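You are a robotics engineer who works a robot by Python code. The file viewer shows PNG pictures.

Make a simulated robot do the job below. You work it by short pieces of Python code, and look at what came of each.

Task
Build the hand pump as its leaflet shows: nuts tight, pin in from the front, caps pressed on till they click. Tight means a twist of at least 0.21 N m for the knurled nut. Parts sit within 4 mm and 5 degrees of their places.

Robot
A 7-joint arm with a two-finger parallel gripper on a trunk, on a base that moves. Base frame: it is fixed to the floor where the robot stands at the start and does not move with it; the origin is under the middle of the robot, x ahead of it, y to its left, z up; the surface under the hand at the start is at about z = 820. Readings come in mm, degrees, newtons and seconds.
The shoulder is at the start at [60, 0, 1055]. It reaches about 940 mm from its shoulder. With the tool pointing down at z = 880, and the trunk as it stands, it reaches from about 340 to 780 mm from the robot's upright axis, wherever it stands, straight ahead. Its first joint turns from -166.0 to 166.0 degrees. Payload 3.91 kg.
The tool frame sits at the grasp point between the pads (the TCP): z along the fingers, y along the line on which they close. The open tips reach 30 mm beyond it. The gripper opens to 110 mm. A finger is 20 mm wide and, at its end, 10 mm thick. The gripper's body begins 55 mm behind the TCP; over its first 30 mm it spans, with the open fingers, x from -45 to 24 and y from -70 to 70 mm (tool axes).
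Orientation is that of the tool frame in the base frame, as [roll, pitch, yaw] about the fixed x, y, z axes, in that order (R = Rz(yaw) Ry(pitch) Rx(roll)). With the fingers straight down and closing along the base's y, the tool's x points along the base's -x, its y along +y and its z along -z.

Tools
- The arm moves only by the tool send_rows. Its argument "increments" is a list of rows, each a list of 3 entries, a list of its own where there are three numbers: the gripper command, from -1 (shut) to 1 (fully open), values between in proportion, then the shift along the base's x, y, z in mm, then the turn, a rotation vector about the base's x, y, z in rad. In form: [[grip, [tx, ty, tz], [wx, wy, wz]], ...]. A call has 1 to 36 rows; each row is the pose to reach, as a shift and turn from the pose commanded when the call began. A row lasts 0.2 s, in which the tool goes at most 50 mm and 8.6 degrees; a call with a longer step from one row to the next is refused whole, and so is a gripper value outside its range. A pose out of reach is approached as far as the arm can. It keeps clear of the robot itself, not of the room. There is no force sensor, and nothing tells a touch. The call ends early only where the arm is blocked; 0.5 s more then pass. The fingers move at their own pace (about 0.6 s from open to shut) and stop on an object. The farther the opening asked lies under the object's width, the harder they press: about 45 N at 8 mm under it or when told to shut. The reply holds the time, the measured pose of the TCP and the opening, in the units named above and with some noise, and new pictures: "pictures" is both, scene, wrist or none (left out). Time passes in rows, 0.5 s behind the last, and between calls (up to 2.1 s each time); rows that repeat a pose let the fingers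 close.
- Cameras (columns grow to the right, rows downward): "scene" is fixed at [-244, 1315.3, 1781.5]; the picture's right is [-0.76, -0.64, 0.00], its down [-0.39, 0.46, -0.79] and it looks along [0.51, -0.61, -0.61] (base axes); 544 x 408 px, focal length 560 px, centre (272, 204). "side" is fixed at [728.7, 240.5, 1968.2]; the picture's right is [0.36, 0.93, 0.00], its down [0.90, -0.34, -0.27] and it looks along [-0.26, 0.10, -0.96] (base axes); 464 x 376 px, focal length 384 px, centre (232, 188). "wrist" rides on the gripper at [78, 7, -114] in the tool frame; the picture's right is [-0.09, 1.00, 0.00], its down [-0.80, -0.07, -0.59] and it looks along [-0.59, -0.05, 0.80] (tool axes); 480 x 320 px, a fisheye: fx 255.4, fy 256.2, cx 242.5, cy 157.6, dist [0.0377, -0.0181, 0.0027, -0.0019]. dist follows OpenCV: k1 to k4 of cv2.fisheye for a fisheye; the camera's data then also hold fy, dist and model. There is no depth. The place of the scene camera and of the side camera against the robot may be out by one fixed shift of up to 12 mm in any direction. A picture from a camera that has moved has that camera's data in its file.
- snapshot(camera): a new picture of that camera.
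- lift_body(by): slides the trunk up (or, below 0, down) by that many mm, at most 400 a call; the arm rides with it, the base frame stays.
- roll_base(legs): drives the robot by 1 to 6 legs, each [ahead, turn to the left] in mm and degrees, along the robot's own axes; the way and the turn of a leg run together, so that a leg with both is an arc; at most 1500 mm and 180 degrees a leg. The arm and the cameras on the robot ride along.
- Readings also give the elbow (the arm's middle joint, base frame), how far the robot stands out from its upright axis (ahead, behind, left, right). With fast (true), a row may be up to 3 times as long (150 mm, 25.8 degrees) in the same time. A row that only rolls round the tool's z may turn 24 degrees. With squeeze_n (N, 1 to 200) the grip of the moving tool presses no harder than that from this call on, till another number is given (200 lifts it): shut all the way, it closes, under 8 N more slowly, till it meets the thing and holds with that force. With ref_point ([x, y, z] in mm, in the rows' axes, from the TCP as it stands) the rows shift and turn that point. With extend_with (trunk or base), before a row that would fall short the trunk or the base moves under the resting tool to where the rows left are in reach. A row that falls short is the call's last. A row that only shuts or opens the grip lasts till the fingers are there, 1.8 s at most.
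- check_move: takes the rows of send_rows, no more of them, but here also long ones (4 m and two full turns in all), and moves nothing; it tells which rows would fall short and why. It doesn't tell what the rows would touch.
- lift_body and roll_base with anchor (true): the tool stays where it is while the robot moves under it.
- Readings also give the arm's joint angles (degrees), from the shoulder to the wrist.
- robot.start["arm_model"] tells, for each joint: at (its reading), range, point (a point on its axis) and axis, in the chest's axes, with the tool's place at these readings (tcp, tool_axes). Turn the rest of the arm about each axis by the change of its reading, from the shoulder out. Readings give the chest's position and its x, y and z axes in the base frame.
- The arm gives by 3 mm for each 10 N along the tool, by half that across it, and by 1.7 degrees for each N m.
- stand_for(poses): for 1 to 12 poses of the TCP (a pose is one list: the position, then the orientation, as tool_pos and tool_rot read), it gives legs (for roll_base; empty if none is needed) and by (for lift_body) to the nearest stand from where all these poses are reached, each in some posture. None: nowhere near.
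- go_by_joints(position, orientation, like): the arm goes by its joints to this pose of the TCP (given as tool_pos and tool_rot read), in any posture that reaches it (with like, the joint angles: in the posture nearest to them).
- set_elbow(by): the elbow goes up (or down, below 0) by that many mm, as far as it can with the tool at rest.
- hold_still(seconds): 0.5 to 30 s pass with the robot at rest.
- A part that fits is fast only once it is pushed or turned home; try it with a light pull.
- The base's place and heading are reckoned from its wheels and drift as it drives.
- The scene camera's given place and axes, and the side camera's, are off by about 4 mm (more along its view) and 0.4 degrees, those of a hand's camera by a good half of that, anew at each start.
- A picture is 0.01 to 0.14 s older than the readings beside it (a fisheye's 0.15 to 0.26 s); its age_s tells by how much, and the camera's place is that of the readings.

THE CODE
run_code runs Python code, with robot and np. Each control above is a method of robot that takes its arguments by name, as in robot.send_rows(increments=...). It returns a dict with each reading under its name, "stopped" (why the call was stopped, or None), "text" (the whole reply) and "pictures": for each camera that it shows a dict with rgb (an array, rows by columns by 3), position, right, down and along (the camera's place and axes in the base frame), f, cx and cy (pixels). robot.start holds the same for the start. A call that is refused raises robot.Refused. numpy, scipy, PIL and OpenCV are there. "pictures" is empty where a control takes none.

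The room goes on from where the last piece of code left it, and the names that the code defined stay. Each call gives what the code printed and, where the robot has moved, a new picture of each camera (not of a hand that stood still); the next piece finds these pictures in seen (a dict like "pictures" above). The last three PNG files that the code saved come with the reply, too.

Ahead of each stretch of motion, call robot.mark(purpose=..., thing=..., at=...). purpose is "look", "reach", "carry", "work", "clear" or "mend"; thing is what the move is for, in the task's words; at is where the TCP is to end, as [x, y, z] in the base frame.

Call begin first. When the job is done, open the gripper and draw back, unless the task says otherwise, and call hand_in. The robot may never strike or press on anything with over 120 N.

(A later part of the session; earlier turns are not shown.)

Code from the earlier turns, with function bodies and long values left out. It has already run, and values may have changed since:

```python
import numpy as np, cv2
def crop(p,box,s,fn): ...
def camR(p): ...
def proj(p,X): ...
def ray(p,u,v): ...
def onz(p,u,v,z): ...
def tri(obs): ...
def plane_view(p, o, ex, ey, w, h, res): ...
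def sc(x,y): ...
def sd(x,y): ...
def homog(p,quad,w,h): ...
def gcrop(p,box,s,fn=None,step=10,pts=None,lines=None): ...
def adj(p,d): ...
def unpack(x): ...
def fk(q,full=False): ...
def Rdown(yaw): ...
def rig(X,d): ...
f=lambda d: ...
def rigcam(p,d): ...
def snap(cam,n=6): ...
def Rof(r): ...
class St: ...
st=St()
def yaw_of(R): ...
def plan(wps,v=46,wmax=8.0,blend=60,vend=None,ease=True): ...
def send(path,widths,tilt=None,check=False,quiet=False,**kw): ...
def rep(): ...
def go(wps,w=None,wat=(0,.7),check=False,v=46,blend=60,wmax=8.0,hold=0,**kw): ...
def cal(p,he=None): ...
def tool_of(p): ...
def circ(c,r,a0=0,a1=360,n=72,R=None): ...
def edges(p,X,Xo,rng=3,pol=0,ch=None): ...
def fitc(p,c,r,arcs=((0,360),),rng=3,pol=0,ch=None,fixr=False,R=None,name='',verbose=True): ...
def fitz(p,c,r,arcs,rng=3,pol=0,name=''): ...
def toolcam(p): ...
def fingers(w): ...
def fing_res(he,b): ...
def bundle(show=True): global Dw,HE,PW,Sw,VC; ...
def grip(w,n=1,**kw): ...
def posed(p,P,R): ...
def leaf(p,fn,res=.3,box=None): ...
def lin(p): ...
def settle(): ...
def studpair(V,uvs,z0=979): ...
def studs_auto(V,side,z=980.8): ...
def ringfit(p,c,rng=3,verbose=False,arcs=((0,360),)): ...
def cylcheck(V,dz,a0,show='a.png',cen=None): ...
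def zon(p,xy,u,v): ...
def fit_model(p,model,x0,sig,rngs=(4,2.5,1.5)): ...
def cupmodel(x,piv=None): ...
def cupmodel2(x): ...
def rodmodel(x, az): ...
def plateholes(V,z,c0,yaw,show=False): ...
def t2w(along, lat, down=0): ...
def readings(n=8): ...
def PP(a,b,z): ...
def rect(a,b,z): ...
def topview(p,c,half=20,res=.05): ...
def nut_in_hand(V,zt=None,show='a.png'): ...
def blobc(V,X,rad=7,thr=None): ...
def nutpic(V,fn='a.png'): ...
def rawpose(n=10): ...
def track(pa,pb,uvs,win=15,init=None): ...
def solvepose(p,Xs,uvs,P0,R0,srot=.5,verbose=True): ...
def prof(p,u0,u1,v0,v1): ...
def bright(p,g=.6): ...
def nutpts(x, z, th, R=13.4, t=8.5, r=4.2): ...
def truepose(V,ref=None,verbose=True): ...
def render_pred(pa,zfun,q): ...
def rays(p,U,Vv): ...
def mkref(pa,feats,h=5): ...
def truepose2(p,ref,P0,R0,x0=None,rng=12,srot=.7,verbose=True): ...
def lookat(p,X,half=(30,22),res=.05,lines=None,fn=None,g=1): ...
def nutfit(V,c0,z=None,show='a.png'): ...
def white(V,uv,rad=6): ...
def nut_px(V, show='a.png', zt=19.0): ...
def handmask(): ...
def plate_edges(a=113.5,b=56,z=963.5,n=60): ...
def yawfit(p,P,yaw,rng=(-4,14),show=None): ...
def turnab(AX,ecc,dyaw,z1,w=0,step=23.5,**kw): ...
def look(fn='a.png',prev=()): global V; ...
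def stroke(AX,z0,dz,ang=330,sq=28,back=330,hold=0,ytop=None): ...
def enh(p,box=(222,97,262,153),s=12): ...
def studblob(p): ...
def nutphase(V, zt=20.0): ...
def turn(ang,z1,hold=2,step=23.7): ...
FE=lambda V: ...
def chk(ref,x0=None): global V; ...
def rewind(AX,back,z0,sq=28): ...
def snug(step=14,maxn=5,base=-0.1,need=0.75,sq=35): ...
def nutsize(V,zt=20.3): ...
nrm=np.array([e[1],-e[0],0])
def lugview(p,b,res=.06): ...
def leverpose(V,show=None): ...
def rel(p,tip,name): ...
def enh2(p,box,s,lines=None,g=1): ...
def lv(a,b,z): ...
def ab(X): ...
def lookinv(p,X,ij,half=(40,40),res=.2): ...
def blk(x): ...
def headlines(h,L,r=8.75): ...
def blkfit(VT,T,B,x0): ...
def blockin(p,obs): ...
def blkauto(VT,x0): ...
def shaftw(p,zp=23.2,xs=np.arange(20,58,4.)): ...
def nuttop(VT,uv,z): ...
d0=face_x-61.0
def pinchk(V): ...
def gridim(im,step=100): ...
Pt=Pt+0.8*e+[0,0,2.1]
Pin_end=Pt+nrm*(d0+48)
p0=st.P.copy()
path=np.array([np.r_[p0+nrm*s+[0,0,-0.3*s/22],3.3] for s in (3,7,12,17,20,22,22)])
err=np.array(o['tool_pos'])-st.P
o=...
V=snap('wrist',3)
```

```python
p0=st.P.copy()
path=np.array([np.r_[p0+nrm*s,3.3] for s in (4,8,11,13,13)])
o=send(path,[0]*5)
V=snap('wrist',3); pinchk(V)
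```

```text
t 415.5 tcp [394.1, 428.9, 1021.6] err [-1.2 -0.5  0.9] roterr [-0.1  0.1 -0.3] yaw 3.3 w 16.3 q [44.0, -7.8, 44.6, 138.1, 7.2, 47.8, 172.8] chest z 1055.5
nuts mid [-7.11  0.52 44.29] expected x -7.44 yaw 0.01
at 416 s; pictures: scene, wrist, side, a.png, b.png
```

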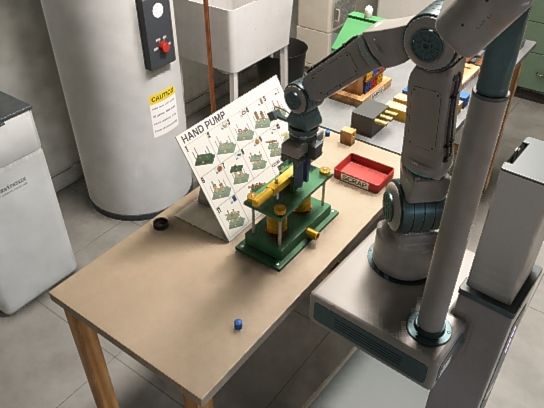

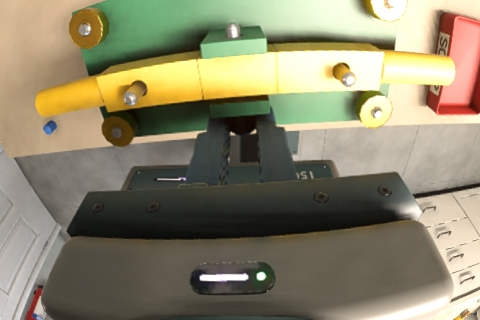

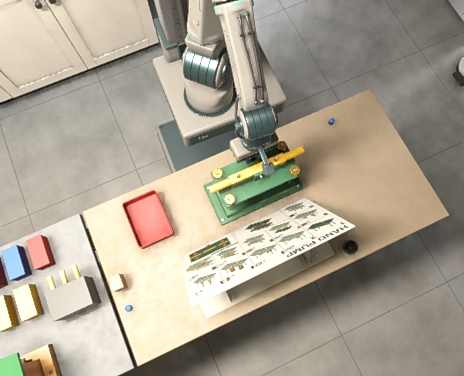

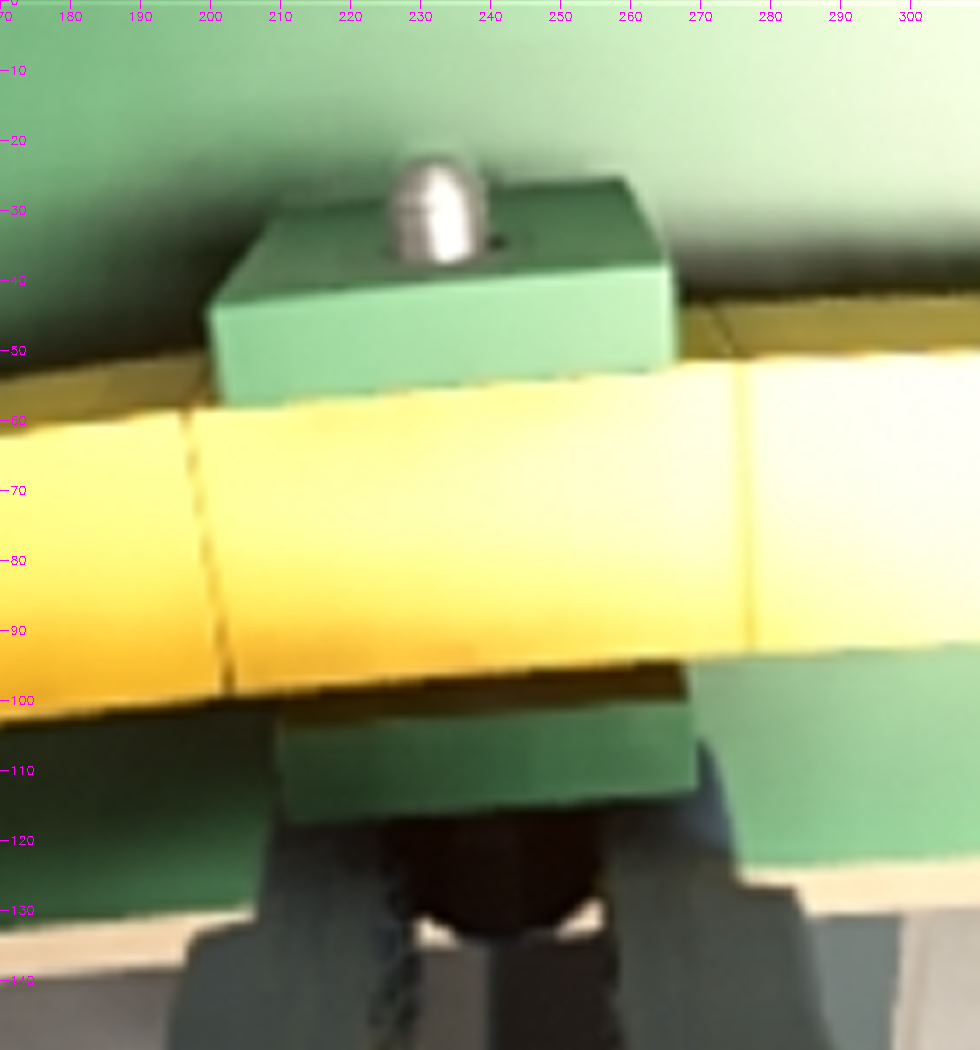

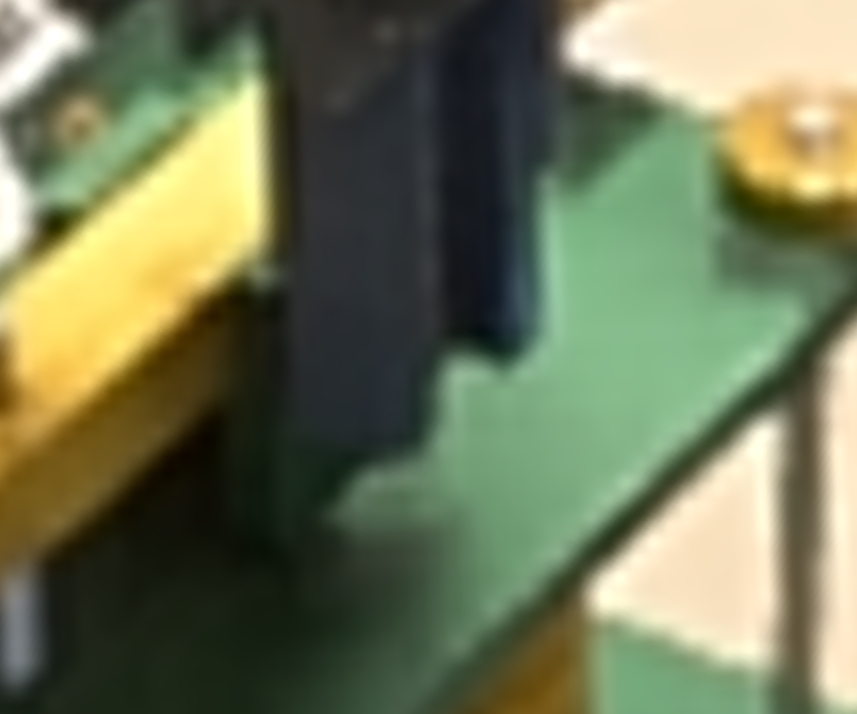

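```python
V0=V
p0=st.P.copy(); Phome=p0.copy()
path=np.array([np.r_[p0+nrm*s,3.3] for s in (2,4,4,4)])
o=send(path,[0]*4)
V=snap('wrist',3); pinchk(V)
```

```text
t 416.4 tcp [394.2, 428.8, 1023.2] err [-5.1 -0.8  2.5] roterr [-0.1  0.4 -0.1] yaw 3.3 w 16.3 q [47.8, -7.5, 48.3, 137.7, 7.4, 48.1, 172.7] chest z 1054.3
nuts mid [-8.02  1.15 44.33] expected x -11.44 yaw 0.02
at 416 s; pictures: scene, wrist, side, a.png, b.png
```

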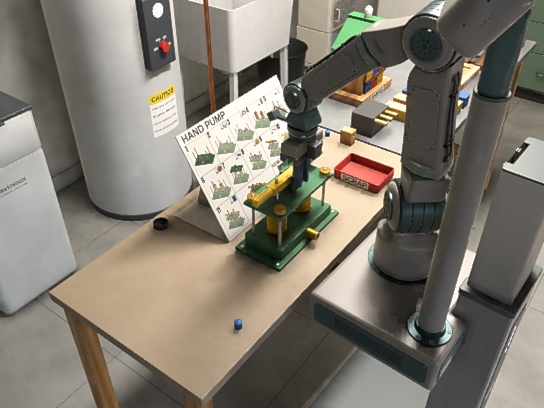

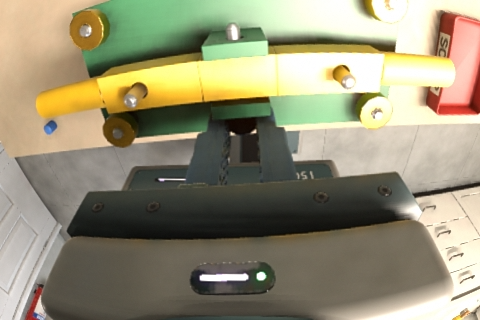

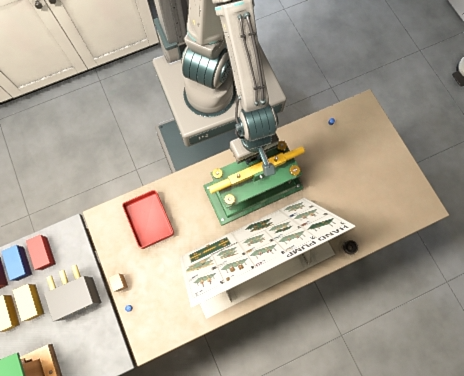

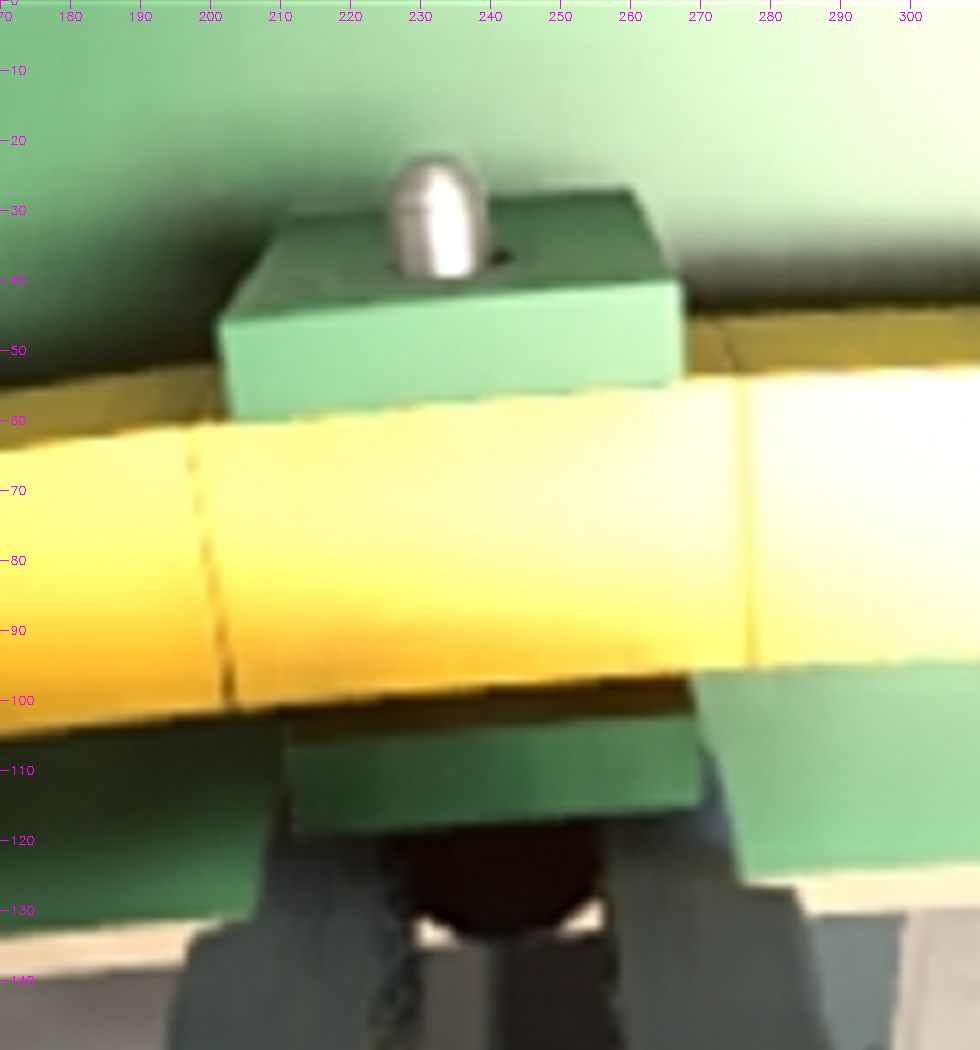

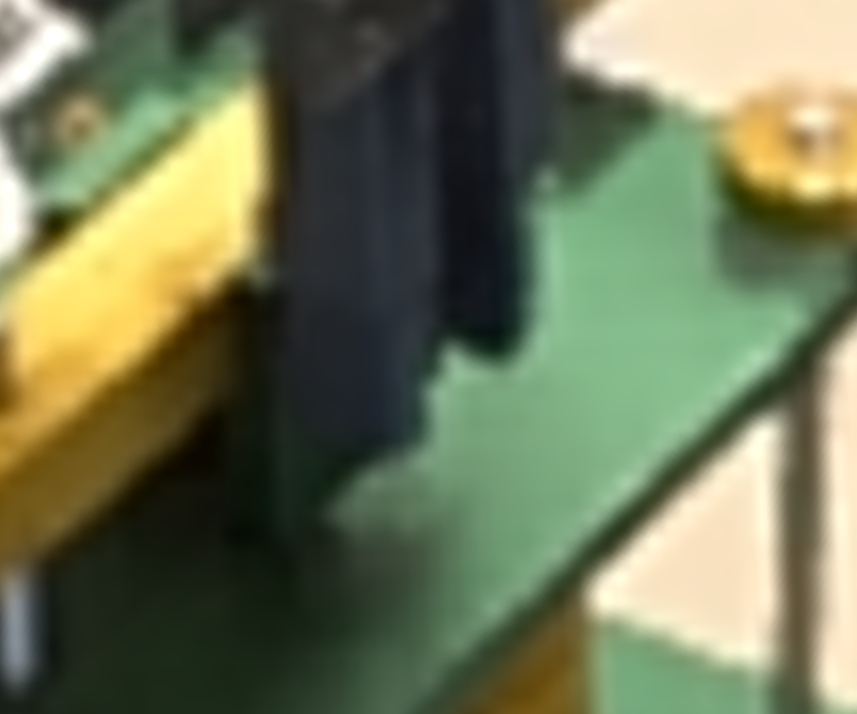

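```python
V1=V
path=np.array([np.r_[Phome+nrm*s,3.3] for s in (1.0,-1.2,-1.2,-1.2)])
o=send(path,[0]*4)
V=snap('wrist',3); pinchk(V)
```

```text
t 417.3 tcp [393.4, 427.4, 1022.4] err [-0.7 -1.9  1.7] roterr [-0.1 -0.  -0.1] yaw 3.3 w 16.3 q [50.4, -8.9, 50.0, 138.1, 9.1, 48.0, 170.4] chest z 1054.0
nuts mid [-7.78  0.64 44.2 ] expected x -6.24 yaw -0.07
at 417 s; pictures: scene, wrist, side, a.png, b.png
```

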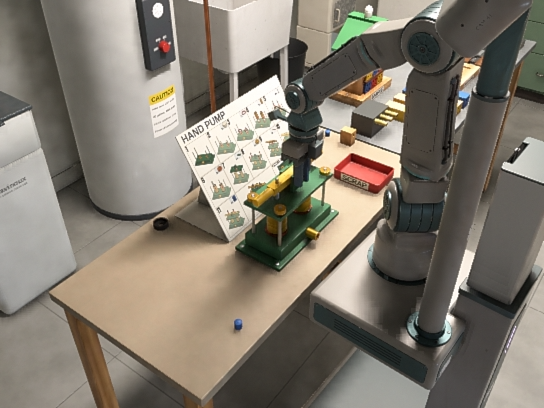

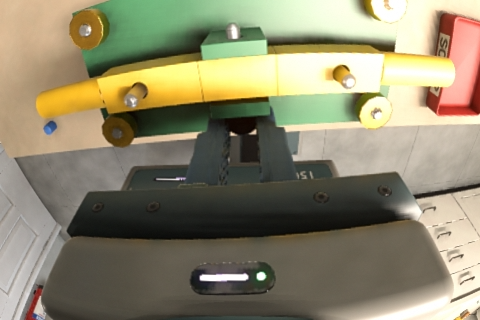

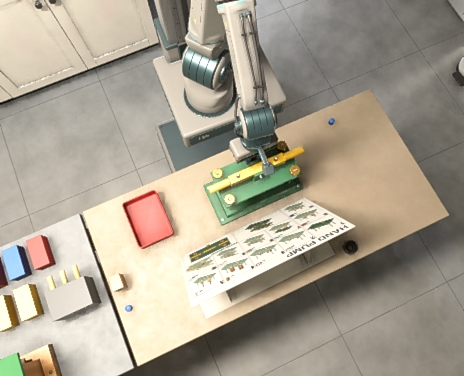

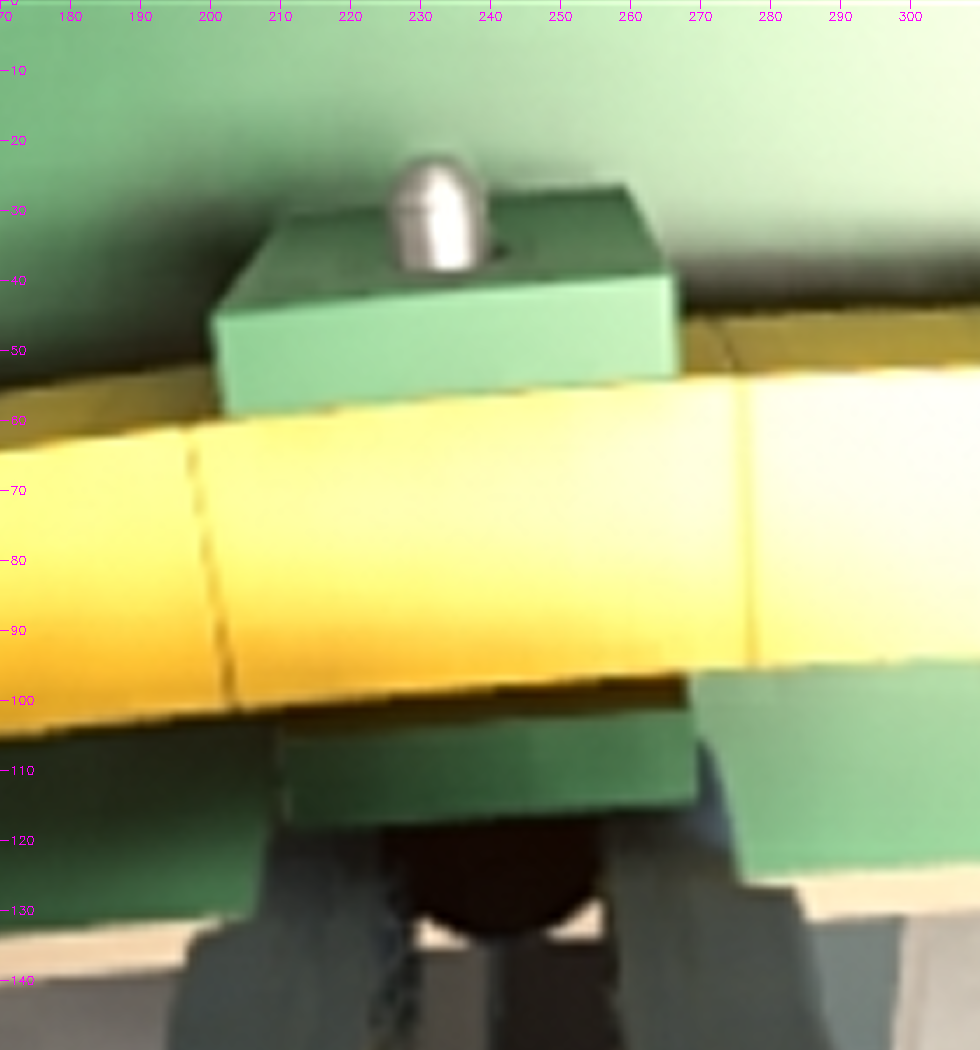

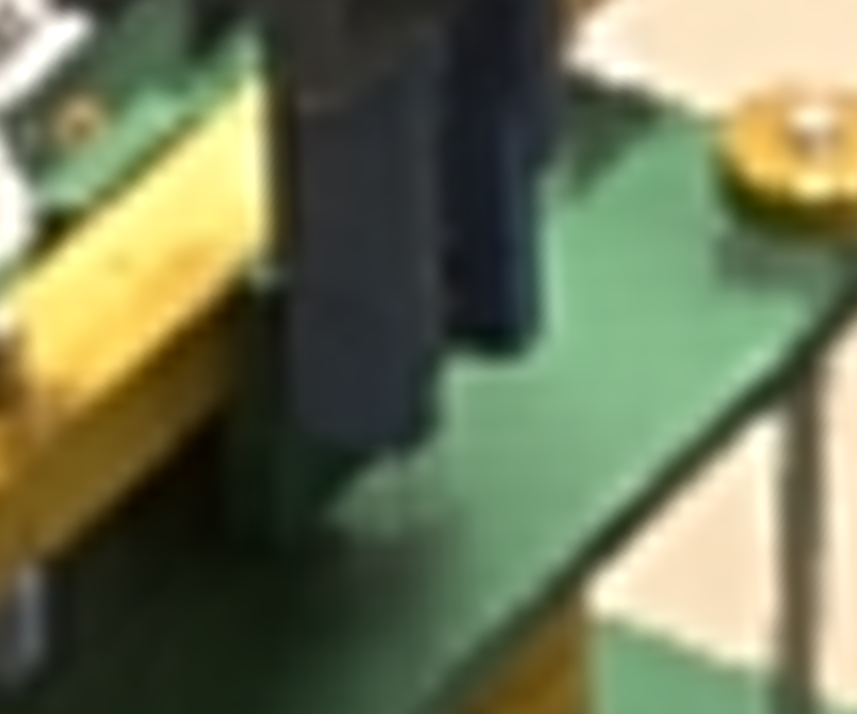

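```python
V2=V
path=np.array([np.r_[Phome+nrm*s,3.3] for s in (-2.3,-2.3,-2.3)])
o=send(path,[0]*3)
V=snap('wrist',3); pinchk(V)
```

```text
t 418.0 tcp [394.0, 428.3, 1022.2] err [ 1.  -1.   1.5] roterr [-0.1 -0.  -0.1] yaw 3.3 w 16.3 q [50.3, -9.1, 49.9, 138.3, 9.3, 48.0, 170.2] chest z 1054.0
nuts mid [-7.08  0.54 44.27] expected x -5.14 yaw -0.07
at 418 s; pictures: scene, wrist, side, a.png, b.png
```

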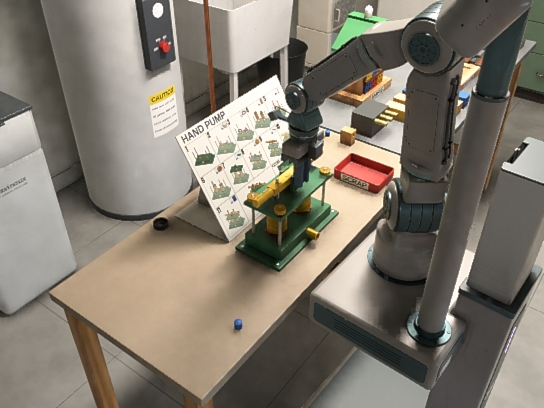

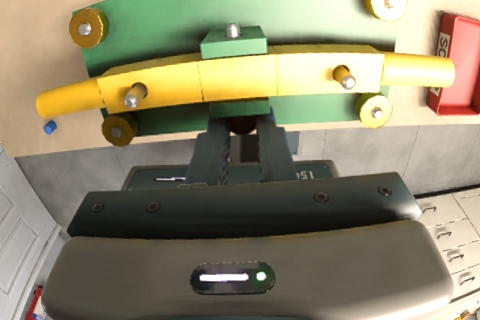

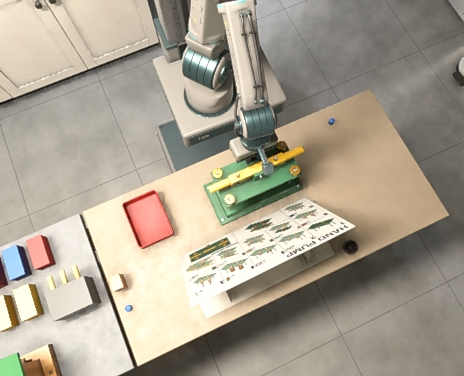

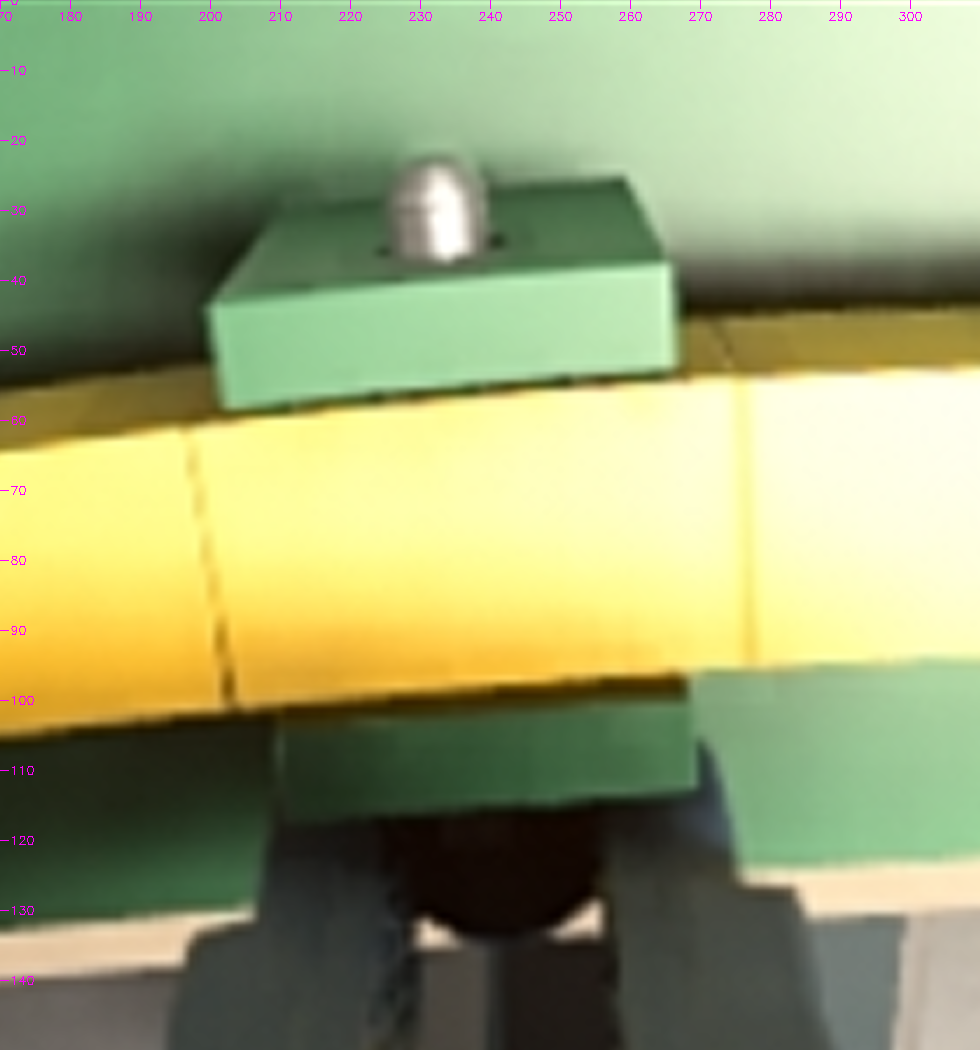

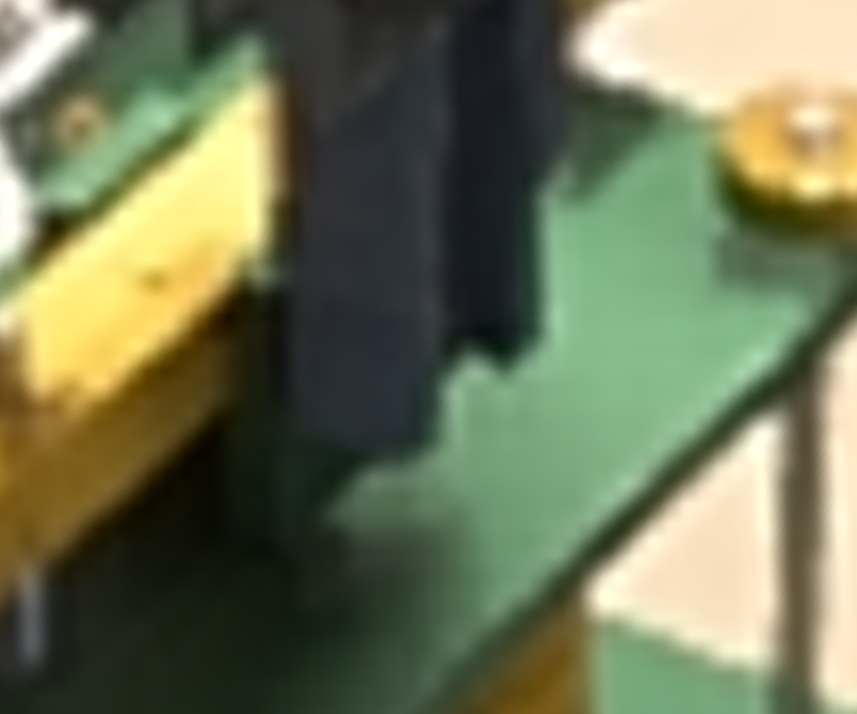

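```python
V3=V
path=np.array([np.r_[Phome+nrm*s,3.3] for s in (1.0,4,6.5,6.5,6.5)])
o=send(path,[0]*5)
V=snap('wrist',3); pinchk(V)
```

```text
t 419.1 tcp [394.8, 428.4, 1021.9] err [-7.  -1.4  1.2] roterr [-0.1  0.9 -0.2] yaw 3.3 w 16.3 q [50.7, -7.4, 50.9, 137.2, 7.6, 48.8, 172.2] chest z 1054.5
nuts mid [-8.03  1.1  44.57] expected x -13.94 yaw -0.04
at 419 s; pictures: scene, wrist, side, a.png, b.png
```

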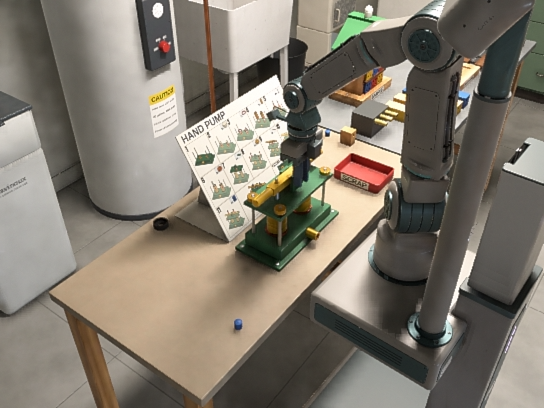

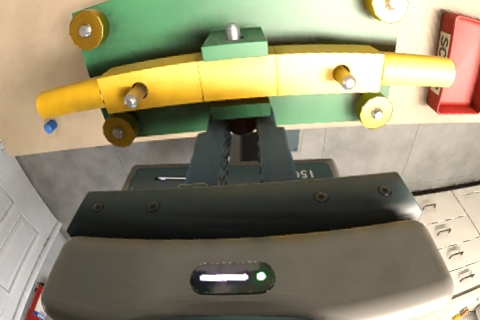

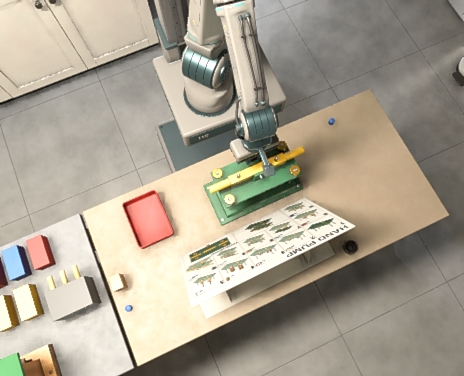

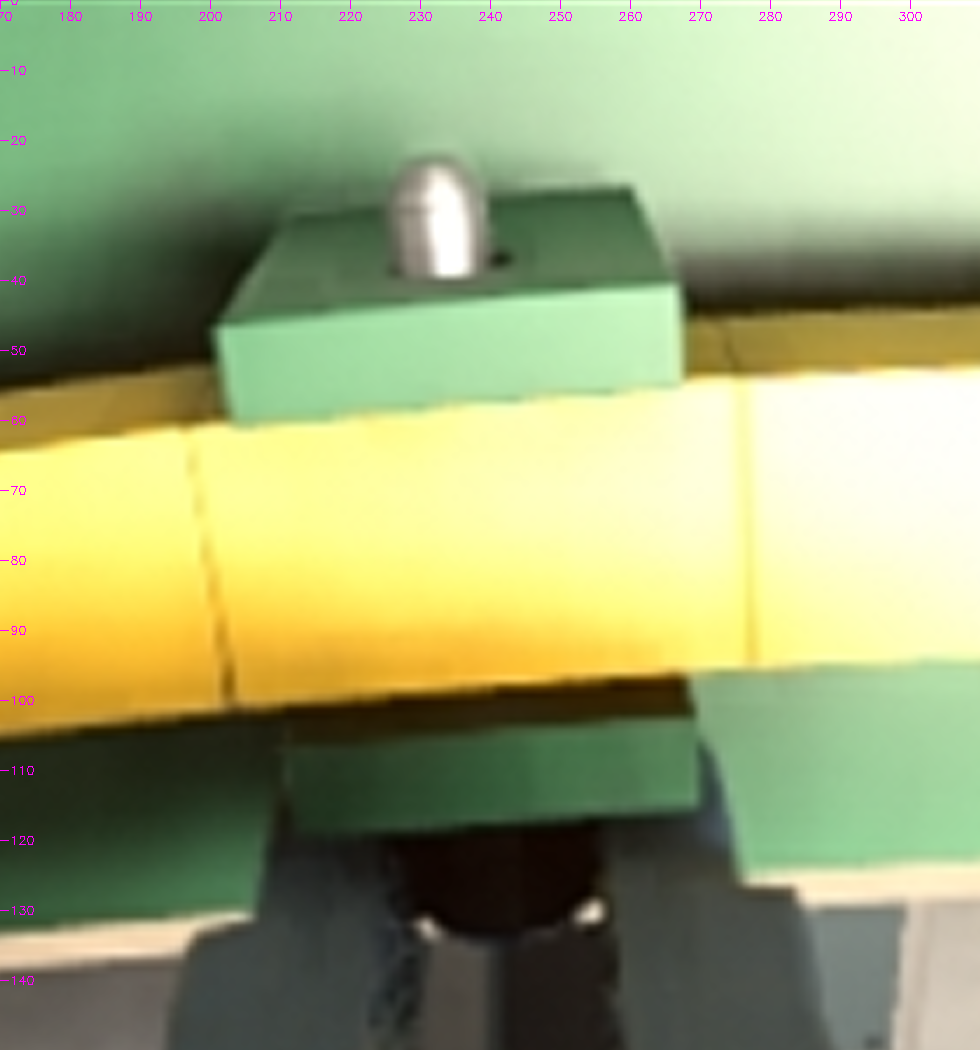

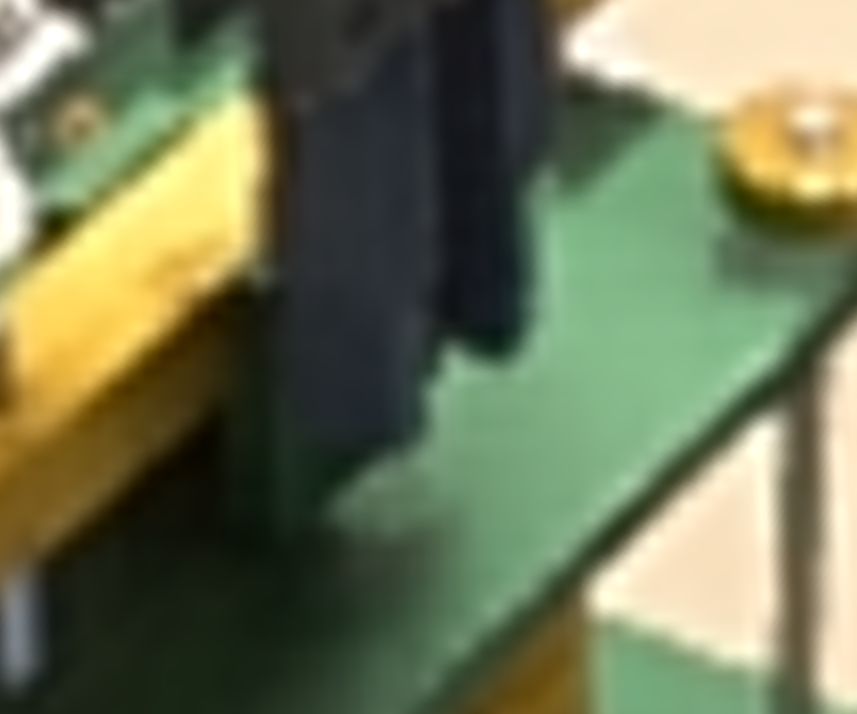

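```python
S=snap('scene',10); D=snap('side',10)
def blue(p,uv,rad=12):
    u,v=[int(round(a)) for a in uv]; im=p['rgb'].astype(float)
    sub=im[v-rad:v+rad+1,u-rad:u+rad+1]; w=np.clip(sub[...,2]-sub[...,0]-15,0,None)
    yy,xx=np.mgrid[v-rad:v+rad+1,u-rad:u+rad+1]
    return np.array([(w*xx).sum(),(w*yy).sum()])/w.sum()
for nm,uv in (('L',(331,122)),('R',(128,308))):
    b=blue(D,uv,8); print(nm,b,onz(D,b[0],b[1],832))
b=blue(S,(238,324),9); print(b,onz(S,b[0],b[1],829))
lookat(S,np.array([316,750,828.]),half=(30,30),res=.1,fn='b.png')
```

```text
L [331.24 120.61] [316.72 749.25 832.  ]
R [127.91 307.9 ] [629.28 -38.61 832.  ]
[237.88 323.06] [317.01 749.51 829.  ]
at 419 s; pictures: b.png
```

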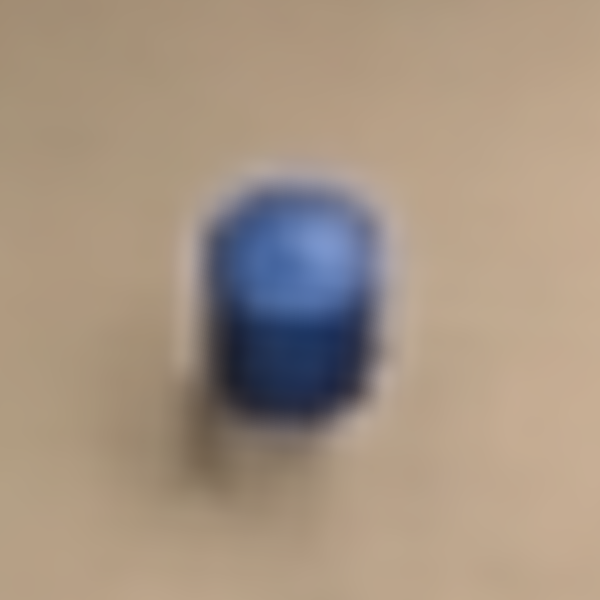

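```python
capL=np.array([317.0,749.4,820.3])
pb=Phome-nrm*22+[0,0,22]
robot.mark(purpose='clear',thing='pin',at=[float(a) for a in pb])
path=np.array([np.r_[Phome+nrm*s,3.3] for s in (3,1.3,1.3,1.3,1.3)])
o=send(path,[0,0,40,40,40],quiet=True)
print(o['opening'] if 'opening' in o else o['text'][:300])
hov=np.array([317.0,749.4,886])
wps=[(Phome-nrm*14+[0,0,6],3.3),(np.array([368,470,1062]),25),(np.array([335,660,1010]),75),(np.array([317,749.4,940]),93.3),(hov,93.3)]
robot.mark(purpose='reach',thing='left blue cap',at=[317.0,749.4,853.0])
if o['opening']>30:
    o=go(wps,w=40,blend=[12,60,60,40],hold=2)
    V=snap('wrist',3); gcrop(V,(170,40,310,170),7,'a.png',step=10)
```

```text
t: 420.4
tool_pos: [396.0, 429.1, 1021.7]
tool_rot: [179.5, 0.2, 3.1]
gripper_width: 40.1
joint angles: [50.5, -8.0, 50.8, 137.7, 7.8, 48.0, 172.1]
elbow: [111.4, 450.8, 1431.7]
joints allow a turn about the tool's z of: [70.0, -350.0]
trunk travel left (down, up): [-500.0, 110.0]
robot x, y, headin
Traceback (most recent call last):
  File "code199", line 10, in <module>
    if o['opening']>30:
       ~^^^^^^^^^^^
KeyError: 'opening'
at 420 s; pictures: scene, wrist, side
```

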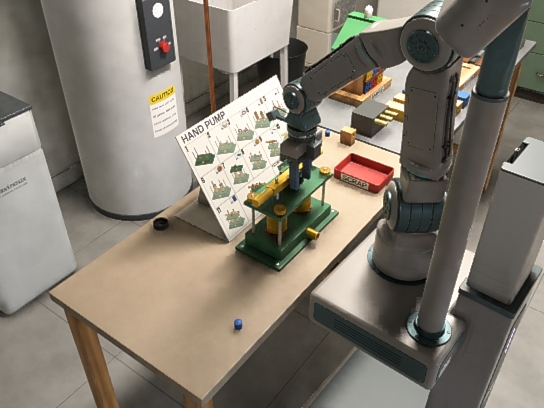

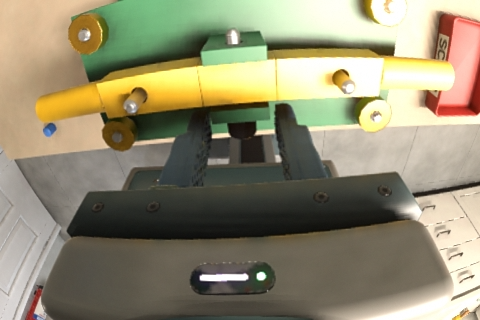

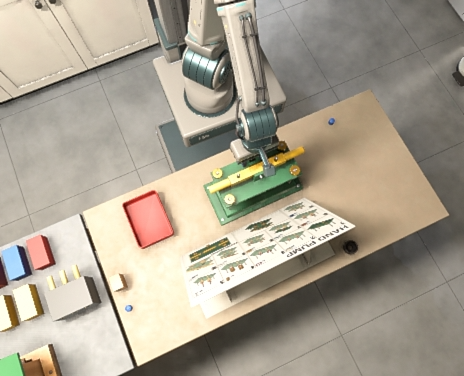

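```python
Vpin=posed(snap('wrist',4),st.P,st.R)
gcrop(Vpin,(90,10,400,150),4,'b.png',step=20)
o=go(wps,w=40,blend=[12,60,60,40],hold=2)
V=snap('wrist',3); gcrop(V,(170,20,310,150),7,'a.png',step=10)
```

```text
t 424.0 tcp [316.5, 747.8, 886.1] err [-0.5 -1.6  0.1] roterr [-0.2 -0.1 -0.2] yaw 93.3 w 40.1 q [-31.5, 29.1, 31.5, 126.2, -29.2, 31.8, 172.4] chest z 1055.3
at 424 s; pictures: scene, wrist, side, b.png, a.png
```

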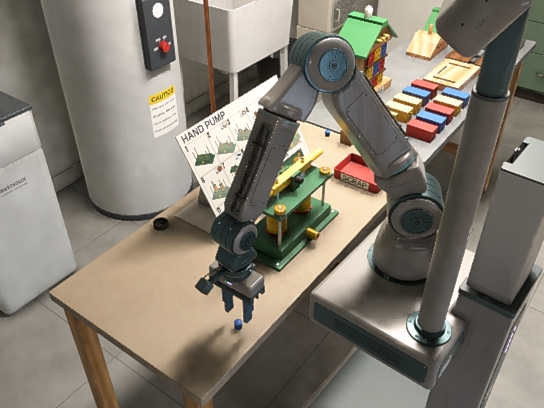

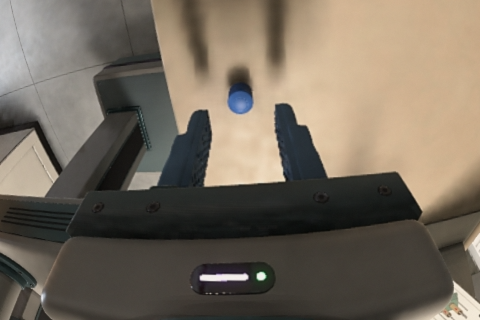

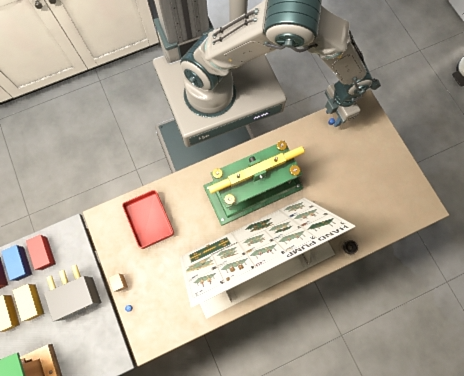

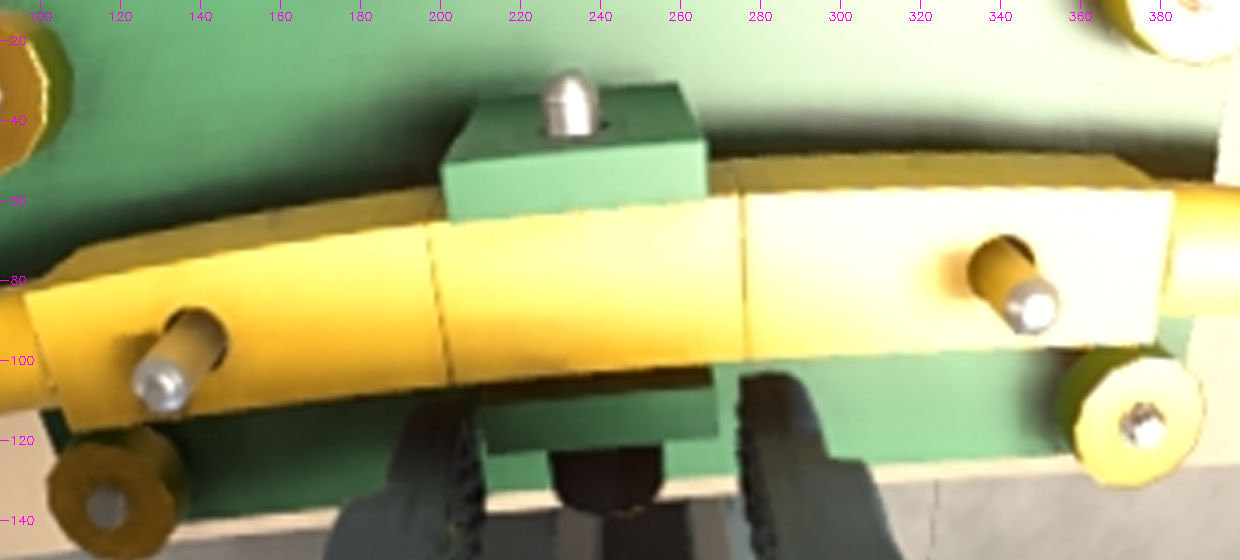

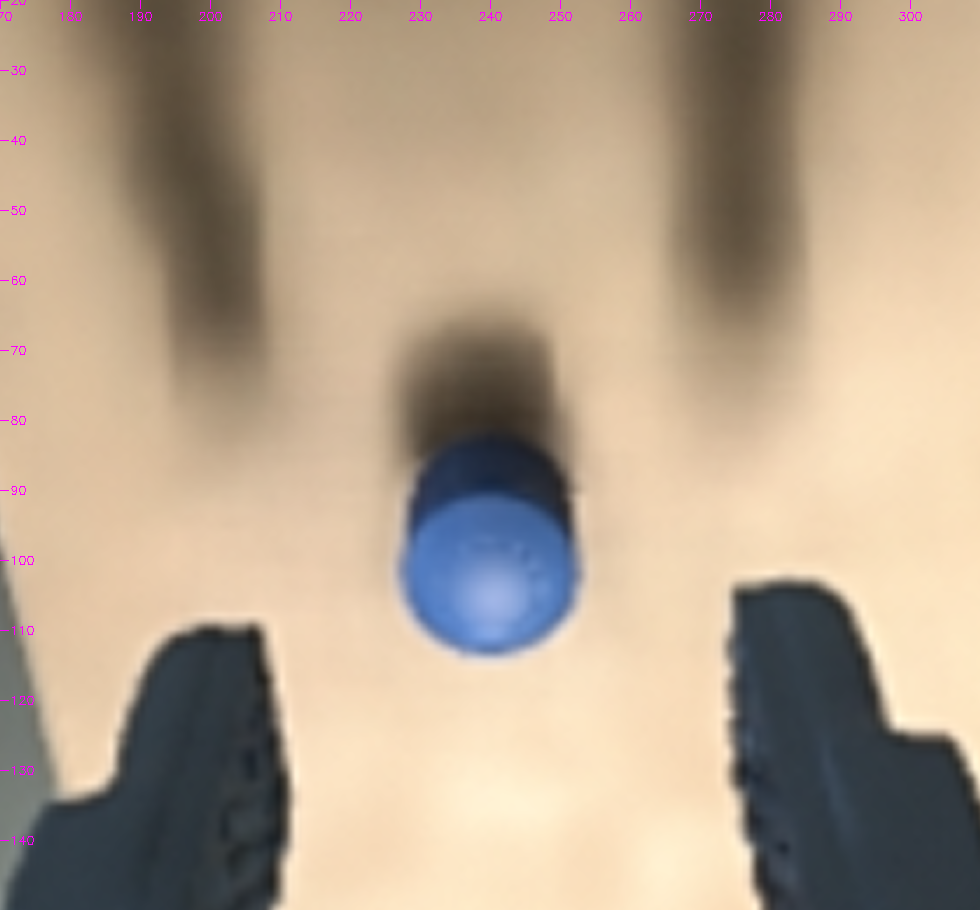

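```python
Vh=posed(V,st.P,st.R); VhL=Vh
c0=onz(Vh,239.6,93.5,820.3)
cb,rb=fitc(Vh,c0,9,arcs=((93.3-75,93.3+75),),name='bottom')
for z in (832,834,835,836,838):
    ct,rt=fitc(Vh,onz(Vh,240,102,z),9,name='top z%g'%z)
    cb,rb=fitc(Vh,c0,rt,arcs=((93.3-80,93.3+80),),fixr=True,name='  bottom')
gcrop(Vh,(215,70,265,125),16,'a.png',step=5,lines=[circ(cb,rt),circ(ct,rt)])
for nm,uv,uvb in (('L',(130.3,106),(138.5,96)),('R',(348,86.5),(340.5,77))):
    for z in (1019,1021,1023):
        print(nm,z,onz(Vpin,*uv,z).round(1))
    print(nm,'base',onz(Vpin,*uvb,1007).round(1))
```

```text
bottom c [315.85 752.98 820.3 ] r 8.81 n 31 med 0.09
top z832 c [315.52 750.6  832.  ] r 9.0 n 70 med 0.09
  bottom c [315.83 752.74 820.3 ] r 9.0 n 33 med 0.11
top z834 c [315.57 751.5  834.  ] r 8.9 n 70 med 0.09
  bottom c [315.82 752.88 820.3 ] r 8.9 n 33 med 0.12
top z835 c [315.6  751.96 835.  ] r 8.84 n 70 med 0.09
  bottom c [315.82 752.95 820.3 ] r 8.84 n 33 med 0.12
top z836 c [315.62 752.41 836.  ] r 8.79 n 70 med 0.09
  bottom c [315.82 753.01 820.3 ] r 8.79 n 33 med 0.12
top z838 c [315.67 753.31 838.  ] r 8.68 n 70 med 0.09
  bottom c [315.82 753.15 820.3 ] r 8.68 n 33 med 0.1
L 1019 [ 422.9  486.6 1019. ]
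L 1021 [ 423.7  485.6 1021. ]
L 1023 [ 424.6  484.5 1023. ]
L base [ 423.3  486.3 1007. ]
R 1019 [ 430.1  375.9 1019. ]
R 1021 [ 430.9  376.8 1021. ]
R 1023 [ 431.6  377.7 1023. ]
R base [ 430.9  375.8 1007. ]
at 424 s; pictures: a.png
```

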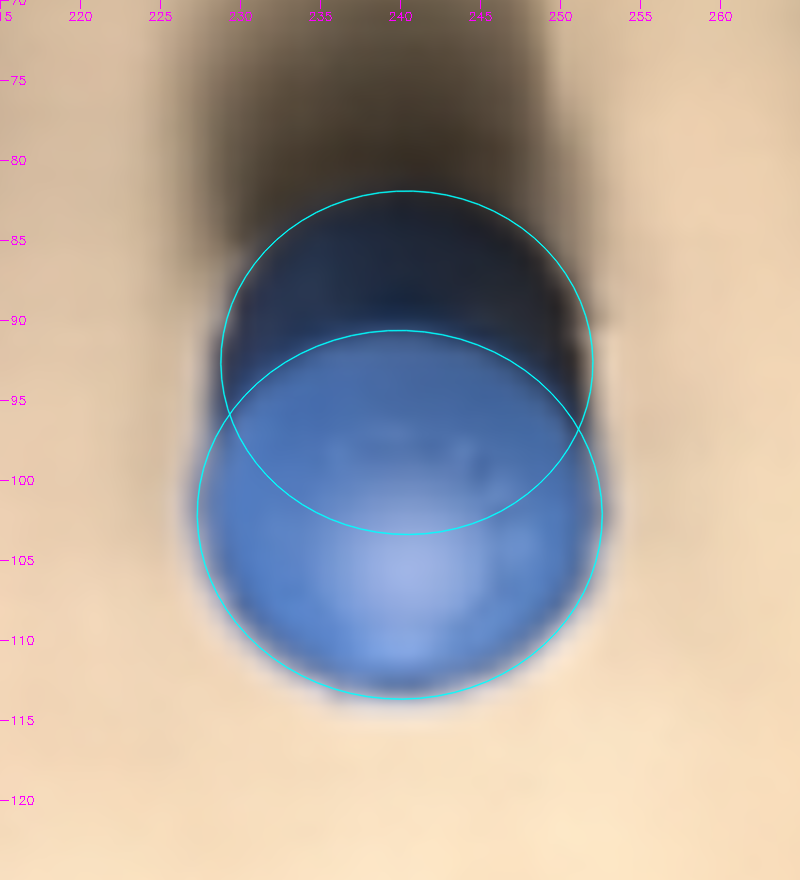

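```python
g=np.array([315.8,752.6,852.0])
robot.mark(purpose='reach',thing='left blue cap',at=[float(a) for a in g])
o=go([(g+[0,0,12],93.3),(g,93.3)],w=32,v=16,blend=5,hold=1)
Vg=posed(snap('wrist',2),st.P,st.R); gcrop(Vg,(200,85,285,160),11,'a.png',step=5,lines=[circ([315.8,753,837.5],8.8),circ([315.8,753,820.3],8.8)])
ct,rt=fitc(Vg,np.array([315.8,753,837.5]),8.8,name='top')
```

```text
t 425.4 tcp [313.9, 750.0, 852.1] err [-1.9 -2.6  0.1] roterr [-0.2 -0.1 -0.2] yaw 93.3 w 32.6 q [-39.3, 32.4, 22.8, 126.2, -28.5, 26.4, 172.1] chest z 1054.4
top c [316.14 754.   837.5 ] r 8.59 n 69 med 0.07
at 425 s; pictures: scene, wrist, side, a.png
```

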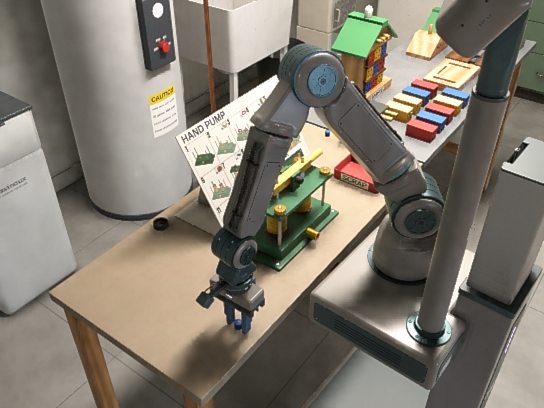

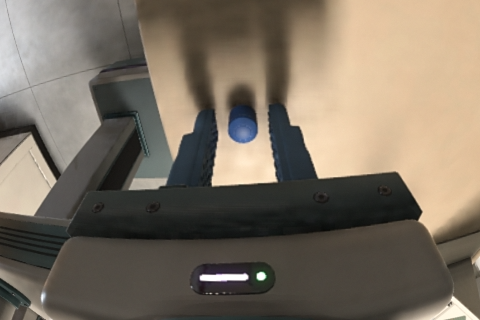

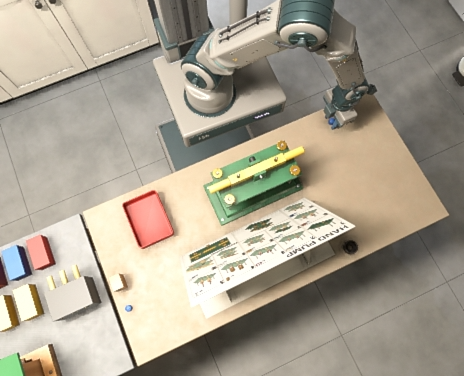

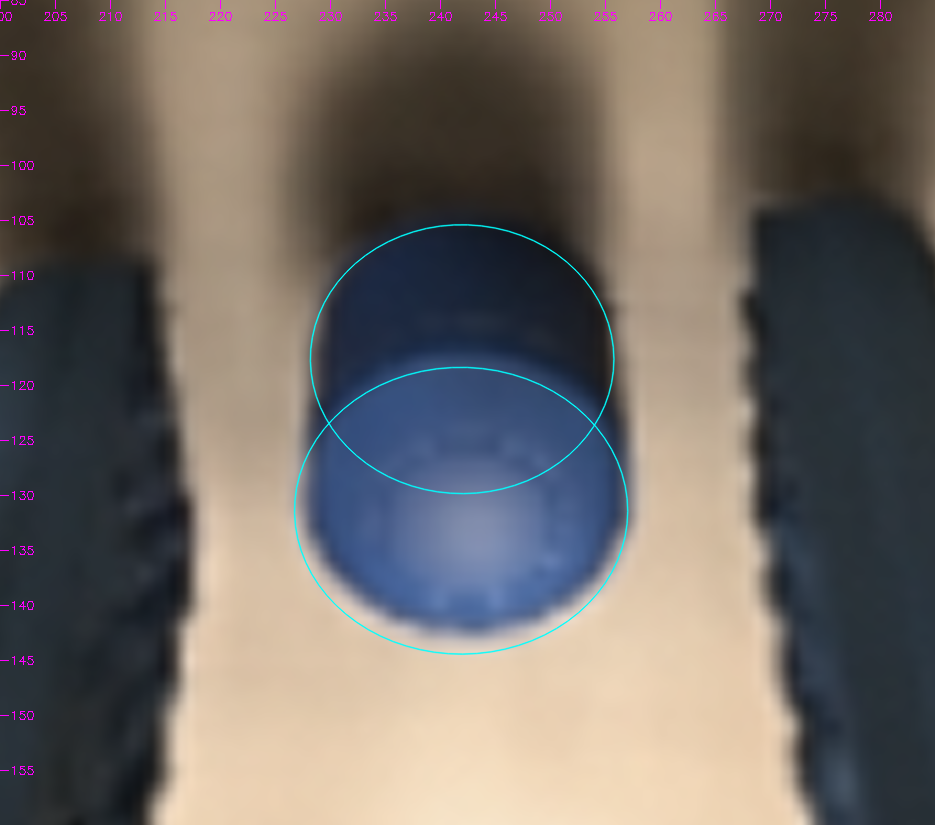

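```python
o=grip(0,3,squeeze_n=45)
w=o['gripper_width']
tipL=np.array([423.7,485.3,1021.]); tipR=np.array([430.7,376.0,1021.])
if 13<w<20:
    robot.mark(purpose='carry',thing='left blue cap',at=[423.7,484.3,1044.0])
    wps=[(np.array([316,752,930]),93.3),(np.array([365,640,1090]),93.3),(np.array([423.7,484.3,1086]),93.3)]
    o=go(wps,blend=[50,70],hold=3)
    V=snap('wrist',4); gcrop(V,(190,40,295,150),9,'a.png',step=5)
```

```text
t 426.4 tcp [314.3, 749.9, 851.9] err [-1.5 -2.7 -0.1] roterr [-0.2 -0.1 -0.2] yaw 93.3 w 16.7 q [-39.3, 32.5, 22.8, 126.1, -28.5, 26.4, 172.1] chest z 1054.4
t 429.3 tcp [422.1, 481.7, 1085.7] err [-1.6 -2.6 -0.3] roterr [-0.3 -0.1 -0.2] yaw 93.3 w 16.7 q [-11.7, -5.8, 1.2, 126.4, -0.1, 59.2, 100.3] chest z 1053.6
at 429 s; pictures: scene, wrist, side, a.png
```

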